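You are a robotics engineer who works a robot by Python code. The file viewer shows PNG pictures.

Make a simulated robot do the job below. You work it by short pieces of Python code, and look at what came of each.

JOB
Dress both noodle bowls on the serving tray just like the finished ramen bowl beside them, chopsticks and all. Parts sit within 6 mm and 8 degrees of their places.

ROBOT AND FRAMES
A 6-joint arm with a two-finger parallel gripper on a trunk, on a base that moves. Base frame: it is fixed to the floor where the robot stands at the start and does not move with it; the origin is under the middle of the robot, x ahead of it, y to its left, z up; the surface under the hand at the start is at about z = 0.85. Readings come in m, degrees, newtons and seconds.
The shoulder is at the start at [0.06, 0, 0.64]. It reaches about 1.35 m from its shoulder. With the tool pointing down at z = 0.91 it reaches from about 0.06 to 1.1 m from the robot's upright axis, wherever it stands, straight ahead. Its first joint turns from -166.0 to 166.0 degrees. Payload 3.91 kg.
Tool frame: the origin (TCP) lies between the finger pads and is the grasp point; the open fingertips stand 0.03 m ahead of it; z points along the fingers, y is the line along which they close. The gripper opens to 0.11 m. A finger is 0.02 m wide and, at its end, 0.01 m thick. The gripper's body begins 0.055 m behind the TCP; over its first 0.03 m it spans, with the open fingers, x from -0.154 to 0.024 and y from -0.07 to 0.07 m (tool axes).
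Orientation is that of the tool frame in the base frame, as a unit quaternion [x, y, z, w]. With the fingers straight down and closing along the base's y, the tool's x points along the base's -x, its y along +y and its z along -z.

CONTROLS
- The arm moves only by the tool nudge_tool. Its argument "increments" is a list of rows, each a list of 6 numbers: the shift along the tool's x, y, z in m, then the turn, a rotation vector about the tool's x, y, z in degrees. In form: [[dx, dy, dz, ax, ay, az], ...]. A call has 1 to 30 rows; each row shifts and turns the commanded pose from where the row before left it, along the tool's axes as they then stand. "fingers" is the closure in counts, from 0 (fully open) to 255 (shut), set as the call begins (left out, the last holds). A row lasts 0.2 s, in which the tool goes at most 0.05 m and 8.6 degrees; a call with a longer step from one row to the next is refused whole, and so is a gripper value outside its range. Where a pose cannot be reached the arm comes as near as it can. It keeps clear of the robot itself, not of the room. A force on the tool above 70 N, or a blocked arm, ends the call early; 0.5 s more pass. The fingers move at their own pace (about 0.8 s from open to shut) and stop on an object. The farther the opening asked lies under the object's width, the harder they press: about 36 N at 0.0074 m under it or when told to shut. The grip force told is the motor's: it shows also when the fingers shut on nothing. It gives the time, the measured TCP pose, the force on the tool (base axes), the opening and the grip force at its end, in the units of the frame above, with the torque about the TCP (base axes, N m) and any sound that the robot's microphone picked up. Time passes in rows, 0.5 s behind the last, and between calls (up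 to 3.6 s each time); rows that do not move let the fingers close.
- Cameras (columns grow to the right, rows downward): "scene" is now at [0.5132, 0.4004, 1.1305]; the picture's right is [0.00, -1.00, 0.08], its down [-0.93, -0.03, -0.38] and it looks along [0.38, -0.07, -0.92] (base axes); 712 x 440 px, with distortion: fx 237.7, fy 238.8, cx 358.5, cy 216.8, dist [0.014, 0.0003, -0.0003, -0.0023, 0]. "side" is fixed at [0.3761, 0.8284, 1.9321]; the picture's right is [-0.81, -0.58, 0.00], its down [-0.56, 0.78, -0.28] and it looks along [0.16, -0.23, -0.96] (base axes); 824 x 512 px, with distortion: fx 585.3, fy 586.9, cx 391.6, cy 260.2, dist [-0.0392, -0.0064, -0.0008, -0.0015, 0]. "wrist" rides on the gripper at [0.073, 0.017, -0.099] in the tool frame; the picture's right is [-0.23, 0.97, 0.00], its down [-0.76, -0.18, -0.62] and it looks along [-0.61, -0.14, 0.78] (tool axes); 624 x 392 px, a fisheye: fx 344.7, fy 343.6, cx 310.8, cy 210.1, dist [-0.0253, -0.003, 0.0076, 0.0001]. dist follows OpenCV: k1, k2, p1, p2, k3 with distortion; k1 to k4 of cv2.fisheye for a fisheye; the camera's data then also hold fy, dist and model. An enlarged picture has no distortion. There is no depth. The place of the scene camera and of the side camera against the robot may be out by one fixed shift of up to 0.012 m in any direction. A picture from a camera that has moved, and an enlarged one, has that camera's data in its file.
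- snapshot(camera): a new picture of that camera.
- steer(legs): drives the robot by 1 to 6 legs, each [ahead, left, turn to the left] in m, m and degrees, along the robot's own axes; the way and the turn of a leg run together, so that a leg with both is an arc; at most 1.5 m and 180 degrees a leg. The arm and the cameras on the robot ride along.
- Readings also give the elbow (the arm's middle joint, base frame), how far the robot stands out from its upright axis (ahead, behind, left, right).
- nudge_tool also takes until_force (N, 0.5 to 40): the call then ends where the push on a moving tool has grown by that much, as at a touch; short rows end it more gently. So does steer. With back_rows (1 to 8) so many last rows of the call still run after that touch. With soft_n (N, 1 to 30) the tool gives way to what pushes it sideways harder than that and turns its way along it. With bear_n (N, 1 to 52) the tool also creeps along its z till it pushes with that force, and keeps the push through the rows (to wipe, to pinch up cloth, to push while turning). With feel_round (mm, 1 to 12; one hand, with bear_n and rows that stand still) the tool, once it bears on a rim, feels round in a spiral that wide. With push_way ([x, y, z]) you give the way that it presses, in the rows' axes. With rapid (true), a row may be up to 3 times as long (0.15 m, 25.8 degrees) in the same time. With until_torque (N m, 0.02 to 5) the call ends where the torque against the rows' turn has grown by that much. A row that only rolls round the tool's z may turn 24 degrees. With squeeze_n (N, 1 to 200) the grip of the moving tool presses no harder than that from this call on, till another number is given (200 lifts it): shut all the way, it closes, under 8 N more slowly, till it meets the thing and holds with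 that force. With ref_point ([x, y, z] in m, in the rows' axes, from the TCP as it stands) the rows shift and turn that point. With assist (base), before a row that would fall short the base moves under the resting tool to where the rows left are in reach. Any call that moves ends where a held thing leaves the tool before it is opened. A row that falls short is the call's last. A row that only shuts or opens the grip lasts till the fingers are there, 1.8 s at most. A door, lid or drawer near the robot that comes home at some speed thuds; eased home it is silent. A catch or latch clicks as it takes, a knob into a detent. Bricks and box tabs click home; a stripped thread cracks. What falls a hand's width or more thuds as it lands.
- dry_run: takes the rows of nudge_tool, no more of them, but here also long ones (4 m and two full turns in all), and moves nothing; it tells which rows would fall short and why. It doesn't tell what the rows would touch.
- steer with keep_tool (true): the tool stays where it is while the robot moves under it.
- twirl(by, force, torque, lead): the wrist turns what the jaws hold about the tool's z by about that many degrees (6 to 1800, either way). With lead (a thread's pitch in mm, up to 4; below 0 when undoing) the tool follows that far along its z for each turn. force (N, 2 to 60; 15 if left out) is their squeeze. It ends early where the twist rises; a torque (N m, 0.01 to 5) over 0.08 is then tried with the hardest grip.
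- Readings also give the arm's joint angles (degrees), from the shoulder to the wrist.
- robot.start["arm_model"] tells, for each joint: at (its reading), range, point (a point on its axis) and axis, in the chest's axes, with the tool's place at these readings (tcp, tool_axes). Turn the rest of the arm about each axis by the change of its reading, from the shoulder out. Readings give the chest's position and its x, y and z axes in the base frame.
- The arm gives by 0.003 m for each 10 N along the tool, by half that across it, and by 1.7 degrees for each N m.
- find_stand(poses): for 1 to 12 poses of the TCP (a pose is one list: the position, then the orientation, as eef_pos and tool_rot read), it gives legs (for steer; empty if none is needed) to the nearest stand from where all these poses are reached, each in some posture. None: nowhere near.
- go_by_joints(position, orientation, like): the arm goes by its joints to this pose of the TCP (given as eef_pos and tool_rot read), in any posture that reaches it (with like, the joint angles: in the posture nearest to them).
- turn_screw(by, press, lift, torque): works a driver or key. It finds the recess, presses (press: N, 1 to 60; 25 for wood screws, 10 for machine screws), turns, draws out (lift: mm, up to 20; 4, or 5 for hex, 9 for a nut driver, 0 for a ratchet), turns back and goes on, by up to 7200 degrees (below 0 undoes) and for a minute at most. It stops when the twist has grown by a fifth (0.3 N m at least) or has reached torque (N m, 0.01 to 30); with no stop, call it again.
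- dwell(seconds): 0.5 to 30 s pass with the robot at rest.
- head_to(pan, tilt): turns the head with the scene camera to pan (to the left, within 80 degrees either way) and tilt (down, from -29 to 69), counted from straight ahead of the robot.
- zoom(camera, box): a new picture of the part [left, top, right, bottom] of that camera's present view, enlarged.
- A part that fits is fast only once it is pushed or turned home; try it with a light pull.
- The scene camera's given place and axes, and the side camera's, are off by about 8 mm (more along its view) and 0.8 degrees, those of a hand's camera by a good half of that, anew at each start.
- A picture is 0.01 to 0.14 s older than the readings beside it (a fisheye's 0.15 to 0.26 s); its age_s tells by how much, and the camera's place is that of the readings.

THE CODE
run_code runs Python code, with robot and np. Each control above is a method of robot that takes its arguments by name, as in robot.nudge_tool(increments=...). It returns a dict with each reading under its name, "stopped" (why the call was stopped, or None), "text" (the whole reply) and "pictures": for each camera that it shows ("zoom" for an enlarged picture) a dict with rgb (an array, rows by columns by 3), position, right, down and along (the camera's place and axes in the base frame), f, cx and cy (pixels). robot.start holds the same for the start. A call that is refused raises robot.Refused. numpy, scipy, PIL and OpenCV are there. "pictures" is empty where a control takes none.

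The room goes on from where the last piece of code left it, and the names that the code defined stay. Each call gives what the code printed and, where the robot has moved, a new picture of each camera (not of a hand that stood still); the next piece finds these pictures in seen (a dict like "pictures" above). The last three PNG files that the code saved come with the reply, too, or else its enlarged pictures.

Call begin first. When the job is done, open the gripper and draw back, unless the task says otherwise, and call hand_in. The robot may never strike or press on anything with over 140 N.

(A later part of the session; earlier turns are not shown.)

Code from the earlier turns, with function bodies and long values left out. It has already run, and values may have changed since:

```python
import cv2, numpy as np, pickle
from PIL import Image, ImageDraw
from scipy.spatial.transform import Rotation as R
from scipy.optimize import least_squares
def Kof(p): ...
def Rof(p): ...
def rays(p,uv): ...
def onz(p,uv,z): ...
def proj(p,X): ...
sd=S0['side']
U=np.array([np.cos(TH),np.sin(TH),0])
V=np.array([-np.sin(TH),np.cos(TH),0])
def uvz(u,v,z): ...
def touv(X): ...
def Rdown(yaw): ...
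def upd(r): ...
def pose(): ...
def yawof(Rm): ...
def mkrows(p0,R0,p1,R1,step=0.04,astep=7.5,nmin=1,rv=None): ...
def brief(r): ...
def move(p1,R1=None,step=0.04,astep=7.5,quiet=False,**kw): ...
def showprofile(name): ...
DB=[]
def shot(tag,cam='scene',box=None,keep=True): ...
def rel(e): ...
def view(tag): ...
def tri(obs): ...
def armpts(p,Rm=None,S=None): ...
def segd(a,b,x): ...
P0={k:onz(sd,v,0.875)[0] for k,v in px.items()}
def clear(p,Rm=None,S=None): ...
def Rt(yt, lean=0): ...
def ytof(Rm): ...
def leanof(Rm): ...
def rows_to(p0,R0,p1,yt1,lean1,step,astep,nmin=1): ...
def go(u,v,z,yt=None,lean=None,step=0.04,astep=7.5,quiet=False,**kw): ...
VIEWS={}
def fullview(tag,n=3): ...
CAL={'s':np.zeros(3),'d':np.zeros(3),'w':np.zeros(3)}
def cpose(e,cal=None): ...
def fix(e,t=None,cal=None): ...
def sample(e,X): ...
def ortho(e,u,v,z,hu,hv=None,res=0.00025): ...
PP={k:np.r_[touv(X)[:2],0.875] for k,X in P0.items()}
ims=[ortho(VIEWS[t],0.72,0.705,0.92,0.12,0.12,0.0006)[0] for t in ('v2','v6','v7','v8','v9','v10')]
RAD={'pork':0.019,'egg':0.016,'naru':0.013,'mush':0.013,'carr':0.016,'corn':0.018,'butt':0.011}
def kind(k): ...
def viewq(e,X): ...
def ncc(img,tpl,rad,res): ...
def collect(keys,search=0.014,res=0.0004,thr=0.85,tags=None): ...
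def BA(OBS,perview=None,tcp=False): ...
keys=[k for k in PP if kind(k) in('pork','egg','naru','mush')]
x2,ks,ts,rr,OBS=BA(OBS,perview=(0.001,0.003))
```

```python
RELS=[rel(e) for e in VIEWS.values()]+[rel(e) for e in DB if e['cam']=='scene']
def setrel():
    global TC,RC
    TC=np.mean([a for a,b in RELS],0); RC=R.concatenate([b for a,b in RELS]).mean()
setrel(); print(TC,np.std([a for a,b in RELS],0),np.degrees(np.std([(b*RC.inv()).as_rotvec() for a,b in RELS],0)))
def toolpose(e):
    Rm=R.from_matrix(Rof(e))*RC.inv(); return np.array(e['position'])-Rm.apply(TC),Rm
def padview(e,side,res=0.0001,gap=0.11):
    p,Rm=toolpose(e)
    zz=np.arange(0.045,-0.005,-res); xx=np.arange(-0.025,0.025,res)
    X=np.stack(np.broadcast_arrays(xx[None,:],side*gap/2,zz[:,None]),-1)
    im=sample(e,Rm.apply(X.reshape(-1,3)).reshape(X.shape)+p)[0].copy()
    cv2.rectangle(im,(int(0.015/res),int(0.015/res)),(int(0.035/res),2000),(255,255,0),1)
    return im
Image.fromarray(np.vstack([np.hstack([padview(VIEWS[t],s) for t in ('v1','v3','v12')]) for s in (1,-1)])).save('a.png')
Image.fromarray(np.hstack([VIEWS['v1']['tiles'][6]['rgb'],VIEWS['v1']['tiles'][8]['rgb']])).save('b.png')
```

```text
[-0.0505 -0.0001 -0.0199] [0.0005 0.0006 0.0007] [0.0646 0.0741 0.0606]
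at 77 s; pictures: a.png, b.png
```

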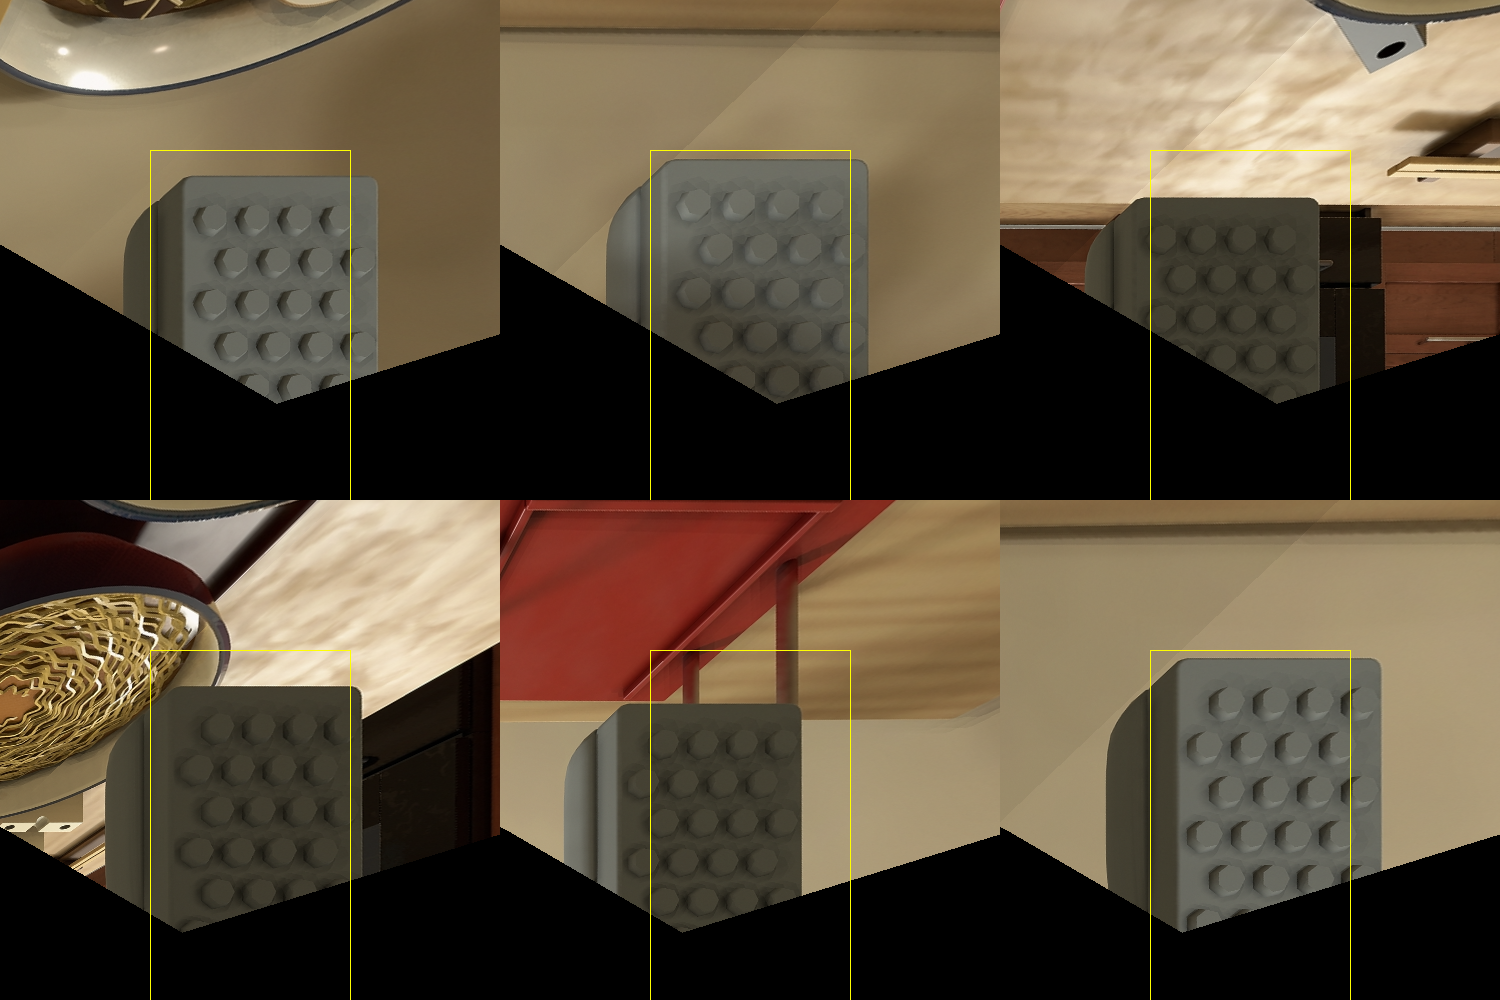

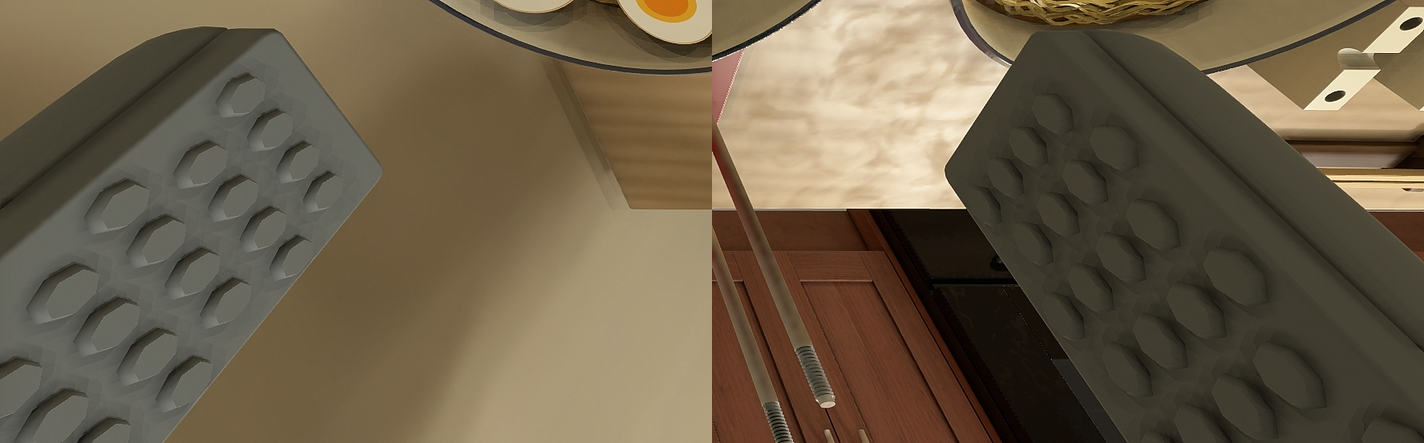

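```python
obs=[('v1',1,377,176,184),('v1',-1,361,186,172),('v3',1,368,159,168),('v3',-1,301,204,122),('v12',1,319,198,138),('v12',-1,381,159,178)]
FR=[]
for t,s,c,r_,n in obs:
    e=VIEWS[t]; p,Rm=toolpose(e); o,Rc=cpose(e); ot=Rm.inv().apply(o-p)
    for col,sx in ((c,1),(n,-1)):
        X=np.array([-0.025+col*1e-4,s*0.055,0.045-r_*1e-4]); d=X-ot; FR.append((Rm,ot,d/np.linalg.norm(d),s,sx))
def f(x):
    out=[]
    for Rm,ot,d,s,sx in FR:
        X=np.array([x[3]+sx*x[6],s*x[4]+x[5],0.03]); out+=list(np.cross(X-(ot+Rm.inv().apply(x[:3])),d)*1000*(1 if sx>0 else 0.5))
    return out
s=least_squares(f,[0,0,0,0,0.055,0,0.01],x_scale=1e-3); print(s.x*1000,np.std(s.fun))
```

```text
[  1.3068   0.5658 -23.6837 -27.2556  25.8497  -2.7339   4.4769] 0.018199644274219294
at 77 s; pictures: none, as the robot has not moved
```

```python
s=least_squares(lambda y:f([y[0],y[1],y[2],0,y[3],0,y[4]]),[0,0,0,0.055,0.01],x_scale=1e-3); print(s.x*1000,np.std(s.fun))
s2=least_squares(lambda y:f([y[0],y[1],y[2],y[3],0.0555,y[5],y[4]]),[0,0,0,0.0,0.01,0],x_scale=1e-3); print(s2.x*1000,np.std(s2.fun))
CAL['s']=s.x[:3].copy()
for k in PP: PP[k]=PP[k]+touv(CAL['s'])
print(touv(CAL['s']))
def padview_db(e,side): return padview(e,side)
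Image.fromarray(np.vstack([np.hstack([padview(e,s_) for e in (VIEWS['v10'],DB[0],DB[1])]) for s_ in (1,-1)])).save('a.png')
```

```text
[ 2.6778  1.3446 -2.7172 55.5241  9.6258] 0.055510049182439555
[ 2.687   1.2934 -2.731  -0.0038  9.6121 -0.1491] 0.024863476027729103
[ 0.0029  0.0006 -0.0027]
at 77 s; pictures: a.png
```

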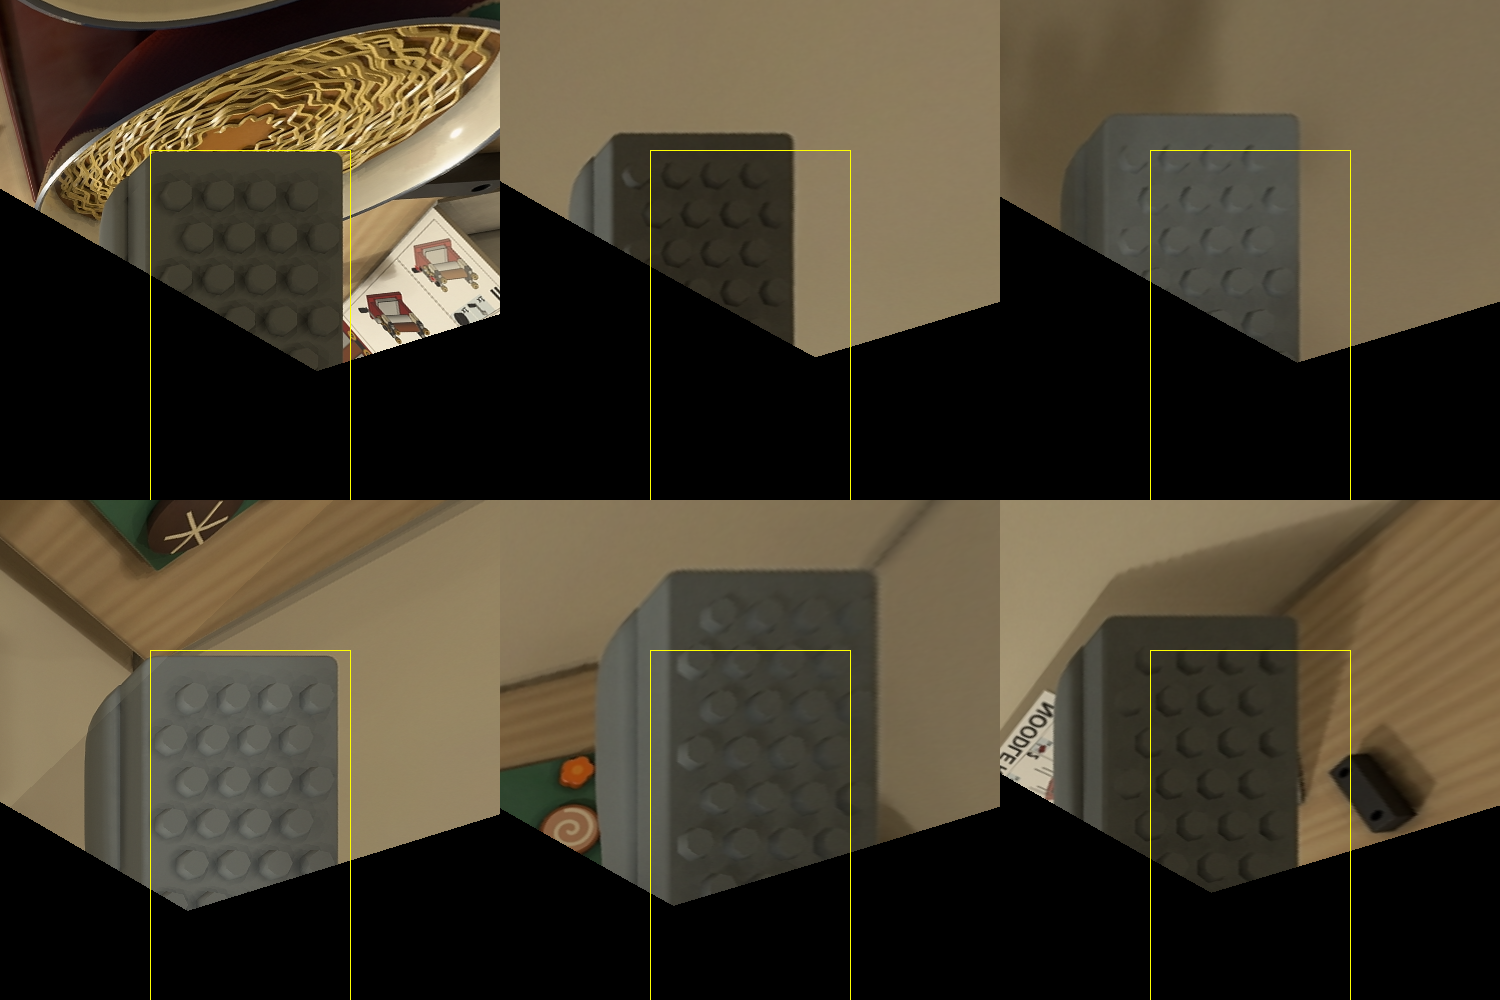

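```python
for e,s_,c,r_,n in [(DB[0],1,294,134,113),(DB[0],-1,378,71,172),(DB[1],1,299,114,106),(DB[1],-1,298,116,106),(VIEWS['v10'],1,342,152,150),(VIEWS['v10'],-1,338,156,145)]:
    p,Rm=toolpose(e); o,Rc=cpose(e); ot=Rm.inv().apply(o-p); ot0=Rm.inv().apply(o-CAL['s']-p)
    for col,sx in ((c,1),(n,-1)):
        X=np.array([-0.025+col*1e-4,s_*0.055,0.045-r_*1e-4]); d=X-ot; FR.append((Rm,ot0,d/np.linalg.norm(d),s_,sx))
def f2(x):
    out=[]
    for Rm,ot,d,s,sx in FR:
        X=np.array([sx*x[6],s*x[7],0.03]); out+=list(np.cross(X-(ot+x[3:6]+Rm.inv().apply(x[:3])),d)*1000*(1 if sx>0 else 0.5))
    return out+[x[3]*3000,x[4]*3000]
s=least_squares(f2,[0,0,0,0,0,0,0.01,0.055],x_scale=1e-3); print(s.x*1000,np.std(s.fun)); print(np.round(np.linalg.norm(s.fun[:-2].reshape(-1,3),axis=1),2))
print(R.from_quat(DB[0]['tq']).as_matrix())
```

```text
[ 2.7104  1.2897 -6.9903 -0.005   0.0534 -4.2943  9.6647 55.564 ] 0.043174699684960384
[0.07 0.04 0.06 0.04 0.11 0.09 0.08 0.06 0.05 0.1  0.09 0.05 0.02 0.03 0.07 0.11 0.07 0.09 0.02 0.04 0.05 0.03 0.07 0.1 ]
[[-0.2584 -0.1623  0.9523]
 [ 0.9066  0.2998  0.2971]
 [-0.3337  0.9401  0.0697]]
at 77 s; pictures: none, as the robot has not moved
```

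```python
CAL['s']=s.x[:3].copy(); CAL['d']=CAL['d']+RC.inv().apply(s.x[3:6]); print(CAL)
def triang(OBS,k):
    A=np.zeros((3,3));b=np.zeros(3);L=[]
    for kk,t,c,s_ in OBS:
        if kk!=k: continue
        o,Rc=cpose(VIEWS[t]); d=Rc@c; M=np.eye(3)-np.outer(d,d); A+=M;b+=M@o;L.append((o,M))
    if len(L)<2: return None,None
    X=np.linalg.solve(A,b); return X,[round(float(np.linalg.norm(M@(X-o))*1000),2) for o,M in L]
PP['mush2'][:]=[0.963,0.731,0.8737]; PP['mush2'][:2]=touv(onz(fix(VIEWS['v13']),(121,63),0.8737)[0])[:2]
for k,uv,z in [('carr1',(590,60),0.868),('carr2',(348,52),0.868),('corn1',(572,197),0.876),('corn2',(432,199),0.876),('butt2',(561,133),0.872)]:
    PP[k]=touv(onz(fix(VIEWS['v13']),uv,z)[0])
PP['butt1']=touv(onz(fix(VIEWS['v14']),(341,109),0.872)[0])
PP['m_carr']=touv(onz(fix(VIEWS['v7']),(415,113),0.916)[0]); PP['m_butt']=touv(onz(fix(VIEWS['v7']),(353,92),0.94)[0]); PP['m_corn']=touv(onz(fix(VIEWS['v7']),(353,90),0.925)[0])
RAD.update(carr=0.009,butt=0.011,corn=0.017)
for it in range(3):
    OBS=collect(list(PP),search=0.008 if it==0 else 0.004,thr=0.75)
    for k in PP:
        X,e=triang(OBS,k)
        if X is not None:
            PP[k]=touv(X)
        if it==2: print(k,PP[k],e)
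def bestview(k,P=None):
    X=uvz(*(PP[k] if P is None else P)); c=[]
    for t,e in VIEWS.items():
        dist,ang,q=viewq(e,X)
        if 40<q[0]<670 and 35<q[1]<400 and not(q[1]>250 and (q[0]<170 or q[0]>520)): c.append((ang+dist*60,t))
    return sorted(c)[0][1]
def sheet(keys,ncol=7,h=0.036,res=0.0003,ang=None):
    ims=[]
    for k in keys:
        im=ortho(VIEWS[bestview(k)],*PP[k],h,res=res)[0].copy(); c=im.shape[0]//2
        cv2.drawMarker(im,(c,c),(0,255,255),cv2.MARKER_CROSS,14,1); cv2.putText(im,k,(3,14),0,0.5,(255,255,255),1)
        if ang and k in ang:
            a=np.radians(ang[k]); cv2.line(im,(c,c),(int(c-np.sin(a)*c),int(c-np.cos(a)*c)),(0,255,255),1)
        ims.append(im)
    while len(ims)%ncol: ims.append(ims[0]*0)
    return np.vstack([np.hstack(ims[i:i+ncol]) for i in range(0,len(ims),ncol)])
order=sorted(PP,key=lambda k:(kind(k),k))
Image.fromarray(sheet(order,6)).save('a.png')
```

```text
{'s': array([ 0.0027,  0.0013, -0.007 ]), 'd': array([ 0.0049, -0.0022,  0.0029]), 'w': array([-0.0039,  0.0014, -0.004 ])}
pork1 [0.9276 0.1919 0.8668] [0.05, 0.06, 0.05, 0.06]
pork2 [0.9325 0.2674 0.8671] [0.08, 0.07, 0.03, 0.09, 0.05]
mush1 [0.8544 0.2133 0.8736] [0.13, 0.05, 0.03, 0.09, 0.04, 0.15]
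naru1 [0.8651 0.279  0.8665] [0.14, 0.05, 0.11, 0.13, 0.1, 0.12, 0.04, 0.05]
butt1 [0.9444 0.3384 0.8667] [0.08, 0.08, 0.02, 0.14, 0.09, 0.21]
egg1 [0.9535 0.3768 0.8757] [0.01, 0.06, 0.06, 0.02, 0.09, 0.05, 0.09]
egg2 [0.8731 0.3385 0.8757] [0.12, 0.02, 0.11, 0.13, 0.09, 0.06, 0.1, 0.1]
carr1 [0.9733 0.4448 0.8668] [0.06, 0.02, 0.0, 0.02, 0.08, 0.08, 0.08]
butt2 [0.9304 0.4456 0.8671] [0.03, 0.06, 0.18, 0.05, 0.16, 0.2, 0.2]
corn1 [0.8784 0.4181 0.8753] [0.08, 0.11, 0.12, 0.21, 0.08, 0.22, 0.2, 0.13, 0.03, 0.01]
pork3 [0.9312 0.4964 0.8669] [0.02, 0.01, 0.03, 0.02, 0.01, 0.19, 0.09, 0.03, 0.23]
corn2 [0.876  0.534  0.8755] [0.15, 0.08, 0.04, 0.13, 0.02, 0.04, 0.02, 0.13, 0.04, 0.07, 0.18]
carr2 [0.9775 0.6038 0.8668] [0.03, 0.08, 0.04, 0.14, 0.02, 0.22]
pork4 [0.9089 0.5838 0.8668] [0.12, 0.12, 0.04, 0.04, 0.07, 0.09, 0.18, 0.08]
egg3 [0.9621 0.6673 0.8757] [0.06, 0.06, 0.04, 0.23, 0.1, 0.17, 0.08]
naru2 [0.866  0.6407 0.8657] [0.41, 0.32, 0.23, 0.32, 0.42, 0.39, 0.38, 2.96, 1.09]
egg4 [0.8971 0.6995 0.8758] [0.09, 0.09, 0.14, 0.09, 0.04, 0.15, 0.05, 0.06, 0.02]
mush2 [0.9689 0.7486 0.8736] [0.03, 0.01, 0.15, 0.16]
m_pork1 [0.7648 0.6559 0.915 ] [0.12, 0.03, 0.06, 0.19, 0.1, 0.08, 0.05, 0.2]
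m_pork2 [0.7689 0.7227 0.9152] [0.1, 0.14, 0.09, 0.16, 0.04, 0.08, 0.11]
m_corn [0.7215 0.6359 0.9321] [0.27, 0.58, 0.4]
m_carr [0.6809 0.6502 0.9151] [0.11, 0.07, 0.13, 0.05, 0.13, 0.09, 0.01, 0.13]
m_naru [0.721  0.6935 0.915 ] [0.05, 0.06, 0.01, 0.12, 0.05, 0.06, 0.05, 0.09]
m_egg1 [0.6584 0.6875 0.9241] [0.11, 0.05, 0.06, 0.04, 0.06, 0.08, 0.06, 0.13]
m_egg2 [0.6814 0.7341 0.9241] [0.0, 0.09, 0.05, 0.03, 0.04, 0.08, 0.06]
m_mush [0.72   0.7512 0.9218] [0.01, 0.15, 0.07, 0.06, 0.07, 0.04, 0.07]
m_butt [0.7219 0.6368 0.9331] [0.03, 0.12, 0.13, 0.04, 0.04, 0.13, 0.06, 0.2]
at 77 s; pictures: a.png
```

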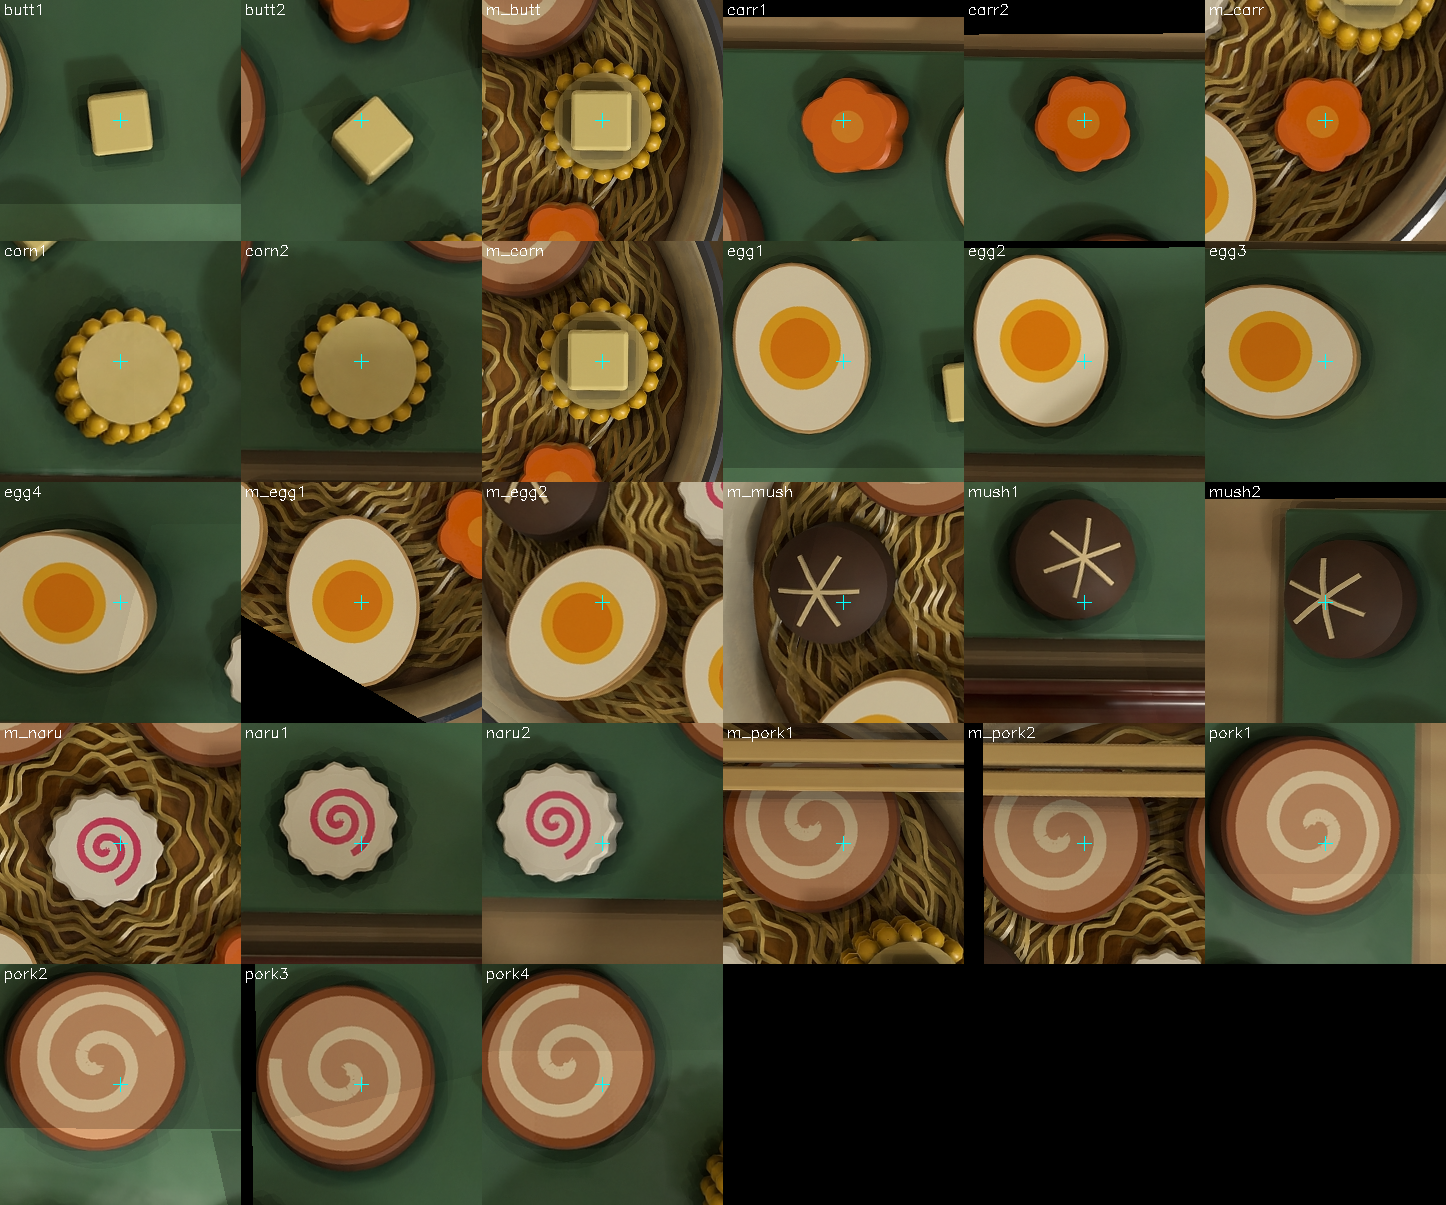

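```python
from scipy import ndimage as ndi
from scipy.optimize import minimize
cen={'butt1':(120.5,122.3),'butt2':(132,138),'m_butt':(120,121),'carr1':(124,127),'carr2':(119.5,122.5),'m_carr':(117,122),'corn1':(128,131),'corn2':(124,127),'m_corn':(117,119),
'egg1':(77,107),'egg2':(76,100),'egg3':(65,110),'egg4':(64,120),'m_egg1':(111,119),'m_egg2':(100,141),'m_mush':(95,110),'mush1':(120,76),'mush2':(120,116),
'm_naru':(106,126),'naru1':(97,98),'naru2':(73,100),'m_pork1':(87,99),'m_pork2':(95,112),'pork1':(105,102),'pork2':(96,97),'pork3':(105,110),'pork4':(86,96)}
PP_old={k:v.copy() for k,v in PP.items()}
for k,(x,y) in cen.items():
    PP[k]=PP_old[k]+np.array([-(y-120)*0.0003,-(x-120)*0.0003,0])
ZT={'pork':0.8668,'naru':0.8667,'carr':0.8668,'butt':0.8668,'egg':0.8757,'corn':0.8754,'mush':0.8736}
for k in PP:
    if not k.startswith('m_'): PP[k][2]=ZT[kind(k)]
PP['m_corn'][2]=0.9237
RES=0.00025
TPL={}
for kd,k in {'pork':'pork2','naru':'naru1','carr':'carr2','butt':'butt1','egg':'egg1','corn':'corn2','mush':'mush1'}.items():
    TPL[kd]=ortho(VIEWS[bestview(k)],*PP[k],0.04,res=RES)[0]
# egg outline
def eggshape(im):
    g=im.astype(np.float32); m=(g[...,0]>120)&(g[...,0]>g[...,1]*0.98)
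    lab,n=ndi.label(m); c=im.shape[0]//2; m=ndi.binary_fill_holes(lab==lab[c,c])
    cs=max(cv2.findContours(m.astype(np.uint8),cv2.RETR_EXTERNAL,cv2.CHAIN_APPROX_NONE)[0],key=len)[:,0,:].astype(float)
    return -(cs[:,1]-c)*RES,-(cs[:,0]-c)*RES
def whiteshape(im):
    g=cv2.GaussianBlur(im.astype(np.float32),(0,0),1); c=im.shape[0]//2
    ratio=g[...,2]/(g[...,0]+1); ref=np.median(ratio[c-4:c+4,c-66:c-60]); refR=np.median(g[c-4:c+4,c-66:c-60,0])
    m=(ratio>ref*0.87)&(g[...,0]>refR*0.75)
    m=ndi.binary_opening(m,iterations=2); lab,n=ndi.label(m); m=ndi.binary_fill_holes(lab==lab[c,c-63])
    cs=max(cv2.findContours(m.astype(np.uint8),cv2.RETR_EXTERNAL,cv2.CHAIN_APPROX_NONE)[0],key=len)[:,0,:].astype(float)
    return -(cs[:,1]-c)*RES,-(cs[:,0]-c)*RES
def harm(a,b):
    th=np.arctan2(b,a); r=np.hypot(a,b)
    A=np.column_stack([np.ones_like(th)]+[f(n*th) for n in (1,2,3,4) for f in (np.cos,np.sin)])
    c=np.linalg.lstsq(A,r,rcond=None)[0]; ax=np.arctan2(c[4],c[3])/2
    h3=c[5]*np.cos(3*ax)+c[6]*np.sin(3*ax); h1=c[1]*np.cos(ax)+c[2]*np.sin(ax)
    return np.degrees(ax),c[0]*1000,np.hypot(c[3],c[4])*1000,h1*1000,h3*1000,np.std(A@c-r)*1000
for k in order:
    if kind(k)=='egg':
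        for t,e in VIEWS.items():
            dist,ang,q=viewq(e,uvz(*PP[k]))
            if ang<36 and 60<q[0]<650 and 50<q[1]<250:
                im=ortho(e,*PP[k],0.04,res=RES)[0]
                try: print(k,t,np.round(harm(*whiteshape(im)),2))
                except Exception as ex: print(k,t,ex)
Image.fromarray(sheet(order,6)).save('a.png')
```

```text
egg1 v12 [13.78 21.44  2.92  0.1   0.    0.07]
egg1 v14 [13.65 21.44  2.92  0.07  0.01  0.07]
egg2 v3 [ 9.89 21.37  2.82  0.44  0.08  0.08]
egg2 v4 [ 9.91 21.4   2.86  0.47  0.09  0.07]
egg2 v11 [ 9.18 21.41  2.84  0.36  0.04  0.08]
egg2 v12 [ 9.63 21.41  2.82  0.21  0.05  0.07]
egg2 v14 [ 9.59 21.35  2.83  0.22  0.07  0.08]
egg3 v13 [80.44 21.44  2.9   0.06  0.01  0.07]
egg4 v9 [64.74 21.44  2.9   0.08  0.    0.07]
m_egg1 v6 [ 7.29 21.39  2.92  0.18  0.02  0.07]
m_egg1 v7 [ 7.51 21.43  2.9   0.1   0.02  0.07]
m_egg1 v8 [ 7.38 21.41  2.91  0.18  0.02  0.07]
m_egg1 v9 [ 7.63 21.41  2.89  0.16  0.05  0.07]
m_egg2 v6 [-43.59  21.42   2.88   0.1    0.01   0.07]
m_egg2 v7 [-43.78  21.44   2.9   -0.04  -0.     0.08]
m_egg2 v8 [-43.45  21.4    2.9    0.04   0.     0.07]
at 77 s; pictures: a.png
```

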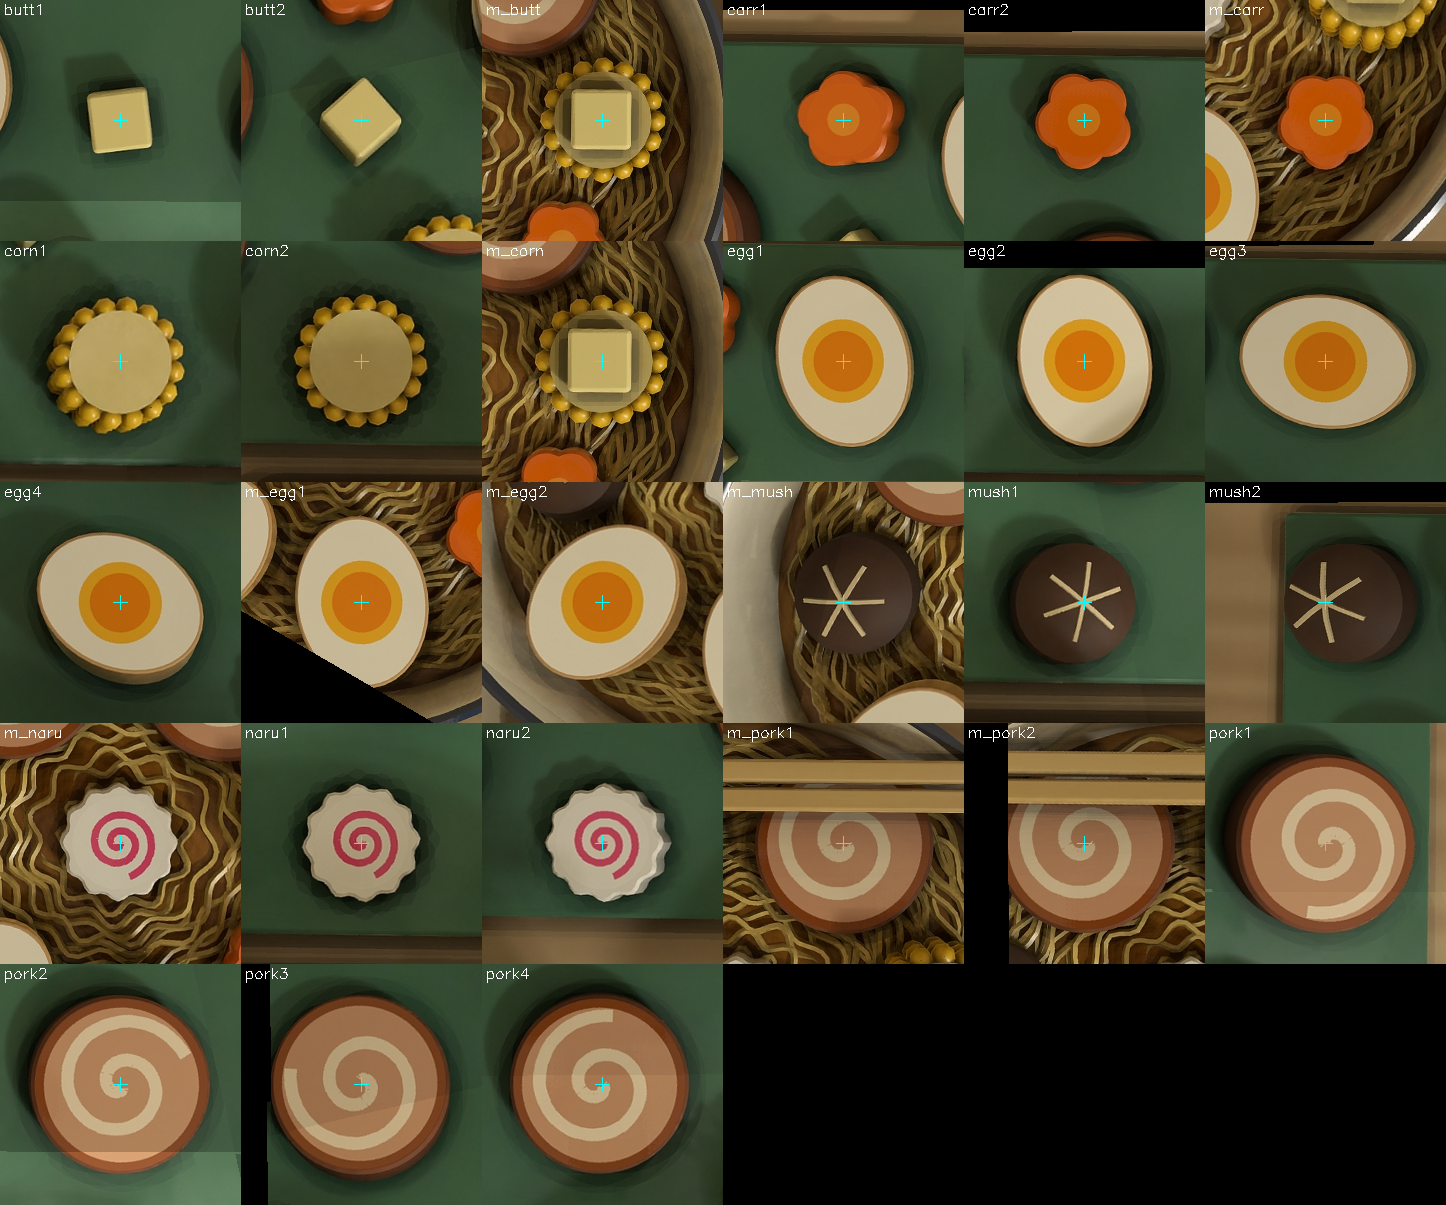

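```python
SYM={'pork':360,'naru':360,'carr':72,'butt':90,'egg':180,'corn':20,'mush':60}
FR_={'pork':0.0225,'naru':0.014,'carr':0.0155,'butt':0.0125,'egg':0.026,'corn':0.0195,'mush':0.0135}
def rot(im,a):
    c=im.shape[0]//2; return cv2.warpAffine(im,cv2.getRotationMatrix2D((c,c),a,1),im.shape[1::-1],flags=cv2.INTER_LINEAR)
def tmask(kd,rad=None):
    c=TPL[kd].shape[0]//2; yy,xx=(np.mgrid[-c:c+1,-c:c+1])*RES
    if kd=='egg':
        a=np.radians(13.7); l=-yy*np.cos(a)-xx*np.sin(a); w=yy*np.sin(a)-xx*np.cos(a)
        return ((l/0.0256)**2+(w/0.0198)**2<1)
    return np.hypot(xx,yy)<(rad or FR_[kd])
def fitpart(e,kd,P,search=0.005,a0=None,da=None,rad=None,extra=None):
    u,v,z=P; im,ok=ortho(e,u,v,z,0.04,res=RES); T=TPL[kd]; M=tmask(kd,rad); c=T.shape[0]//2
    if extra is not None: ok=ok&extra
    I=im.astype(np.float32); Tf=T.astype(np.float32)
    n=int((FR_[kd]+0.001)/RES/2); ns=int(search/RES/2); c2=c//2
    I2=cv2.GaussianBlur(I,(0,0),1)[::2,::2]; best=(-2,)
    angs=np.arange(-SYM[kd]/2,SYM[kd]/2,4.) if a0 is None else np.arange(a0-da,a0+da+.1,3.)
    for a in angs:
        t=rot(cv2.GaussianBlur(Tf,(0,0),1),a)[::2,::2][c2-n:c2+n+1,c2-n:c2+n+1]; m=(rot(M.astype(np.float32),a)[::2,::2][c2-n:c2+n+1,c2-n:c2+n+1]>.5).astype(np.float32)
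        s=cv2.matchTemplate(I2[c2-n-ns:c2+n+ns+1,c2-n-ns:c2+n+ns+1],t,cv2.TM_CCOEFF_NORMED,mask=np.dstack([m]*3)); s[~np.isfinite(s)]=-1; s[s>1.001]=-1
        i,j=np.unravel_index(np.argmax(s),s.shape)
        if s[i,j]>best[0]: best=(s[i,j],a,(i-ns)*2,(j-ns)*2)
    yy,xx=np.nonzero(M); sel=slice(None,None,2); yy=yy[sel]-c;xx=xx[sel]-c
    Tb=cv2.GaussianBlur(Tf,(0,0),1.2); Ib=cv2.GaussianBlur(I,(0,0),1.2); tv=Tb[yy+c,xx+c]
    def cost(x):
        a=np.radians(x[0]); X=c+x[2]+xx*np.cos(a)+yy*np.sin(a); Y=c+x[1]-xx*np.sin(a)+yy*np.cos(a)
        g=ndi.map_coordinates(ok.astype(float),[Y,X],order=0)>0.5
        iv=np.stack([ndi.map_coordinates(Ib[...,k],[Y,X],order=1) for k in range(3)],1)[g]; t=tv[g]
        iv=iv-iv.mean(0);t=t-t.mean(0); return -(iv*t).sum()/np.sqrt((iv**2).sum()*(t**2).sum()+1e-9)
    x0=np.array([best[1],best[2],best[3]],float)
    s=minimize(cost,x0,method='Nelder-Mead',options=dict(initial_simplex=np.vstack([x0,x0+np.eye(3)*1.5]),xatol=0.05,fatol=1e-5))
    return np.array([u-s.x[1]*RES,v-s.x[2]*RES,z]),float(s.x[0]),float(-s.fun)
def goodviews(P,n=3,amax=45):
    X=uvz(*P); c=[]
    for t,e in VIEWS.items():
        dist,ang,q=viewq(e,X)
        if ang<amax and 40<q[0]<670 and 35<q[1]<400 and not(q[1]>250 and (q[0]<170 or q[0]>520)): c.append((ang+dist*60,t))
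    return [t for _,t in sorted(c)[:n]]
ANG={}
for k in order:
    ts=goodviews(PP[k]) or [bestview(k)]
    if k.startswith('m_pork'): ts=['v6','v10','v7']
    res=[fitpart(VIEWS[t],kind(k),PP[k],search=0.002,rad=0.013 if k.startswith('m_pork') else None) for t in ts]
    print(k,[(t,np.round((a[:2]-PP[k][:2])*1000,1).tolist(),round(b,1),round(c,2)) for t,(a,b,c) in zip(ts,res)])
    b=max(res,key=lambda r:r[2]); ANG[k]=b[1]
    if k!='m_corn': PP[k]=b[0]
```

```text
butt1 [('v14', [0.0, -0.0], -0.0, 1.0), ('v12', [-0.3, -0.1], 0.1, 0.96), ('v3', [-0.2, -0.2], -0.0, 0.94)]
butt2 [('v12', [0.6, -0.2], 35.1, 0.98), ('v14', [0.5, -0.2], 34.2, 0.96), ('v11', [0.7, -0.2], 35.1, 0.95)]
m_butt [('v7', [0.2, 0.1], -7.0, 0.95), ('v10', [-0.3, -0.0], -6.7, 0.91), ('v8', [0.3, 0.2], -6.7, 0.91)]
carr1 [('v14', [0.1, -0.9], -20.3, 0.94), ('v12', [-0.5, -0.1], -20.3, 0.93), ('v13', [0.1, 0.7], -20.4, 0.94)]
carr2 [('v13', [0.0, 0.0], 0.0, 1.0), ('v2', [-0.9, -0.3], 0.1, 0.88)]
m_carr [('v10', [0.1, -0.1], 9.0, 0.96), ('v6', [0.0, -0.2], 9.3, 0.94), ('v7', [0.6, -0.2], 8.9, 0.93)]
corn1 [('v12', [-0.6, 0.0], -3.6, 0.89), ('v0', [-0.5, -0.3], -3.6, 0.82), ('v1', [-0.5, 0.4], -3.6, 0.88)]
corn2 [('v1', [-0.0, 0.0], 0.0, 1.0), ('v2', [-0.2, -0.1], -0.1, 0.92), ('v13', [0.4, 0.1], 0.1, 0.92)]
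m_corn [('v7', [-0.3, -0.0], 4.2, 0.51), ('v10', [-0.7, -0.1], 3.8, 0.5), ('v8', [-0.0, 0.3], 4.4, 0.39)]
egg1 [('v14', [-0.0, 0.0], 0.0, 1.0), ('v12', [-0.0, -0.1], 0.2, 0.99), ('v11', [0.2, -0.2], -0.3, 1.0)]
egg2 [('v0', [0.3, -0.0], -4.4, 0.98), ('v14', [0.2, -0.2], -4.5, 0.97), ('v12', [0.2, -0.2], -4.6, 0.96)]
egg3 [('v13', [-0.1, -0.1], 66.7, 1.0), ('v9', [0.2, -0.2], 66.8, 1.0)]
egg4 [('v9', [-0.1, -0.0], 51.1, 1.0), ('v13', [-0.2, 0.1], 51.3, 1.0), ('v1', [-0.3, 0.2], 51.3, 1.0)]
m_egg1 [('v10', [-0.0, -0.2], -5.7, 0.99), ('v6', [0.1, -0.2], -6.3, 1.0), ('v7', [0.1, -0.1], -6.2, 0.99)]
m_egg2 [('v6', [0.0, -0.0], -57.0, 1.0), ('v8', [0.0, 0.0], -57.1, 1.0), ('v7', [-0.1, 0.1], -57.2, 1.0)]
m_mush [('v8', [-0.1, -0.2], -20.3, 0.91), ('v10', [-0.2, -0.3], -20.3, 0.91), ('v7', [-0.1, -0.2], -20.3, 0.88)]
mush1 [('v0', [-0.0, -0.0], -0.0, 1.0), ('v4', [-0.1, -0.2], -0.0, 0.97), ('v14', [0.0, -0.2], 0.1, 0.94)]
mush2 [('v13', [-0.1, -0.4], 16.3, 0.87)]
m_naru [('v9', [-0.1, 0.5], -4.9, 0.99), ('v8', [-0.0, 0.6], -4.9, 0.99), ('v7', [-0.1, 0.5], -4.8, 0.99)]
naru1 [('v0', [0.0, 0.0], 0.0, 1.0), ('v3', [0.1, -0.0], 0.1, 1.0), ('v14', [-0.1, -0.2], 0.1, 1.0)]
naru2 [('v1', [-0.0, -0.0], -4.4, 0.99), ('v13', [-0.0, -0.2], -4.5, 0.99), ('v9', [0.1, -0.3], -5.5, 0.99)]
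m_pork1 [('v6', [-0.3, -0.0], 43.5, 0.82), ('v10', [-0.6, -0.1], 42.7, 0.79), ('v7', [-0.5, 0.0], 42.6, 0.76)]
m_pork2 [('v6', [0.0, 0.1], 43.2, 0.79), ('v10', [-0.2, -0.0], 41.7, 0.79), ('v7', [-0.1, 0.2], 41.2, 0.77)]
pork1 [('v14', [-0.2, -1.2], -131.7, 0.95), ('v4', [-0.1, -1.1], -131.2, 0.95)]
pork2 [('v14', [0.0, 0.0], 0.0, 1.0), ('v3', [0.1, 0.1], -0.1, 0.96), ('v4', [0.2, 0.0], -0.1, 0.96)]
pork3 [('v12', [0.0, 0.4], 144.1, 0.91), ('v13', [-0.1, 0.4], 144.0, 0.91), ('v11', [-0.0, 0.4], 143.8, 0.96)]
pork4 [('v13', [-0.3, 1.2], 55.0, 0.94), ('v2', [-0.2, 1.2], 54.8, 0.96), ('v5', [-0.1, 1.2], 54.9, 0.96)]
at 77 s; pictures: none, as the robot has not moved
```

```python
def rimpts(e,u,v,z,r0,w=0.007):
    th=np.radians(np.arange(0,360,3.)); rs=np.arange(r0-w,r0+w,0.0002)
    X=(u+np.cos(th)[:,None]*rs)[...,None]*U+(v+np.sin(th)[:,None]*rs)[...,None]*V+np.array([0,0,z])
    im,ok=sample(e,X); g=im.astype(float)
    blue=(g[...,2]/(g[...,0]+3)>0.98)&(g.sum(2)<330)&(g.sum(2)>45)
    out=[]
    for i in range(len(th)):
        if not ok[i].all(): continue
        lab,n=ndi.label(blue[i])
        if n!=1: continue
        j=np.nonzero(blue[i])[0]
        if 8<len(j)<32 and j[0]>0 and j[-1]<len(rs)-1: out.append(X[i,j].mean(0))
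    return np.array(out).reshape(-1,3)
def fitrim(u,v,z,r0,tags=None,w=(0.012,0.007,0.005)):
    x=np.array([u,v,z,r0])
    for ww in w:
        O=[];D=[]
        for t,e in VIEWS.items():
            if tags and t not in tags: continue
            P=rimpts(e,*x,w=ww)
            if len(P)==0: continue
            o,_=cpose(e); d=P-o; d/=np.linalg.norm(d,axis=1,keepdims=True); m=-d[:,2]>np.cos(np.radians(50))
            O+= [o]*m.sum(); D+=list(d[m])
        O=np.array(O);D=np.array(D)
        def f(y):
            P=touv(O+D*((y[2]-O[:,2])/D[:,2])[:,None]); return (np.hypot(P[:,0]-y[0],P[:,1]-y[1])-y[3])*1000
        s=least_squares(f,x,loss='cauchy',f_scale=0.4,x_scale=1e-3); x=s.x
    print(x,len(O),'mad',np.median(np.abs(s.fun))); return x
BOWL={'M':fitrim(0.721,0.697,0.94,0.097),'A':fitrim(0.72,0.46,0.94,0.097),'B':fitrim(0.72,0.222,0.94,0.097)}
ims=[ortho(VIEWS[t],0.785,0.70,0.95,0.03,0.13,0.0002)[0] for t in ('v6','v8','v10','v2')]
Image.fromarray(np.vstack(ims)).save('a.png')
```

```text
[0.7189 0.6976 0.9269 0.101 ] 68 mad 0.18881541956745906
[0.7165 0.4629 0.931  0.1012] 116 mad 0.15544258011190165
[0.7144 0.2325 0.9306 0.1015] 56 mad 0.07221569819053364
at 77 s; pictures: a.png
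```

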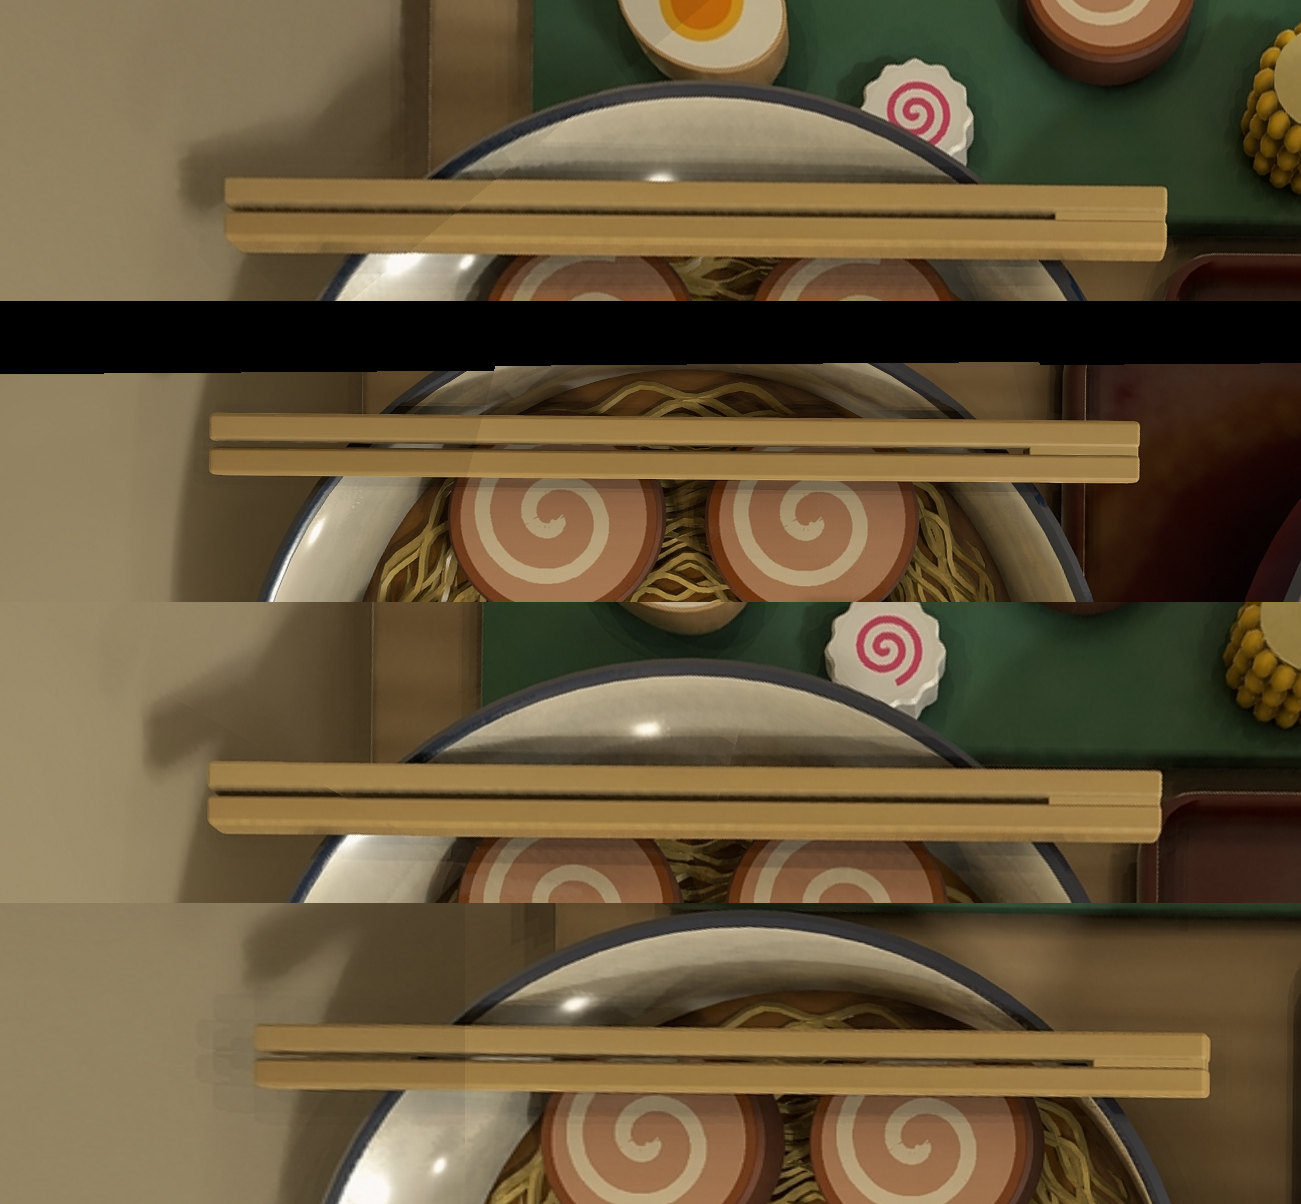

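```python
def tri3(L):
    A=np.zeros((3,3));b=np.zeros(3);Ms=[]
    for e,X in L:
        o,_=cpose(e); d=X-o; d/=np.linalg.norm(d); M=np.eye(3)-np.outer(d,d); A+=M;b+=M@o;Ms.append((o,M))
    X=np.linalg.solve(A,b); return touv(X),[round(float(np.linalg.norm(M@(X-o))*1000),2) for o,M in Ms]
def op(x,y): return uvz(0.785-(y-150)*0.0002,0.70-(x-650)*0.0002,0.95)
print(tri3([(VIEWS['v6'],op(225,179)),(VIEWS['v8'],op(210,112)),(VIEWS['v10'],op(209,160)),(VIEWS['v2'],op(255,121))]))
print(tri3([(VIEWS['v6'],op(1167,187)),(VIEWS['v8'],op(1140,121)),(VIEWS['v10'],op(1162,169)),(VIEWS['v2'],op(1210,131))]))
def rimpts(e,u,v,z,r0,w=0.004):
    th=np.radians(np.arange(0,360,3.)); rs=np.arange(r0-w,r0+w,0.0001)
    X=(u+np.cos(th)[:,None]*rs)[...,None]*U+(v+np.sin(th)[:,None]*rs)[...,None]*V+np.array([0,0,z])
    im,ok=sample(e,X); g=ndi.gaussian_filter1d(im[...,0].astype(float),2,axis=1); d=np.diff(g,axis=1); out=[]
    for i in range(len(th)):
        if not ok[i].all(): continue
        j=np.argmin(d[i])
        if 10<j<len(rs)-11 and g[i,j-10]>90 and g[i,j+10]<0.6*g[i,j-10]: out.append((X[i,j]+X[i,j+1])/2)
    return np.array(out).reshape(-1,3)
for k in BOWL:
    b=BOWL[k]; BOWL[k]=fitrim(b[0],b[1],b[2],0.0995,w=(0.004,0.003))
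for k in order:
    if k.startswith('m_'): print(k,(PP[k][:2]-BOWL['M'][:2])*1000,PP[k][2],round(ANG[k],1))
ims=[]
for k,t in (('M','v7'),('A','v11'),('B','v0')):
    b=BOWL[k]; im=ortho(VIEWS[t],*b[:3],0.112,res=0.0005)[0].copy(); c=im.shape[0]//2; cv2.circle(im,(c,c),int(round(b[3]/0.0005)),(0,255,255),1); ims.append(im)
Image.fromarray(np.hstack(ims)).save('a.png')
Image.fromarray(np.vstack([np.hstack([ortho(VIEWS[t],0.85,0.175,0.855,0.03,res=0.0002)[0] for t in ('v0','v3','v4','v14','v12')]),np.hstack([ortho(VIEWS[t],0.7165,0.463,0.905,0.03,res=0.0002)[0] for t in ('v0','v1','v5','v11','v12')])])).save('b.png')
```

```text
(array([0.7951, 0.8022, 0.932 ]), [0.07, 0.08, 0.12, 0.08])
(array([0.7932, 0.5922, 0.9317]), [0.3, 0.16, 0.09, 0.37])
[0.7194 0.6982 0.9267 0.099 ] 636 mad 0.05705830093419989
[0.7171 0.4632 0.9316 0.099 ] 500 mad 0.05197710118790694
[0.7149 0.2333 0.9316 0.099 ] 249 mad 0.05305382917397683
m_butt [  2.4642 -61.3041] 0.9331173430761035 -7.0
m_carr [-38.9479 -47.2313] 0.9151011943112107 9.0
m_corn [  2.462  -61.4112] 0.9237 4.2
m_egg1 [-60.5554  -8.1238] 0.9241187313452819 -6.3
m_egg2 [-44.3947  42.0341] 0.924092469569588 -57.2
m_mush [ 3.4873 60.323 ] 0.9218491856560761 -20.3
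m_naru [-0.2693  0.0114] 0.9150486996460031 -4.8
m_pork1 [ 51.4085 -32.5002] 0.9149961951280664 43.5
m_pork2 [51.9229 32.078 ] 0.9151965005335372 43.2
at 77 s; pictures: a.png, b.png
```

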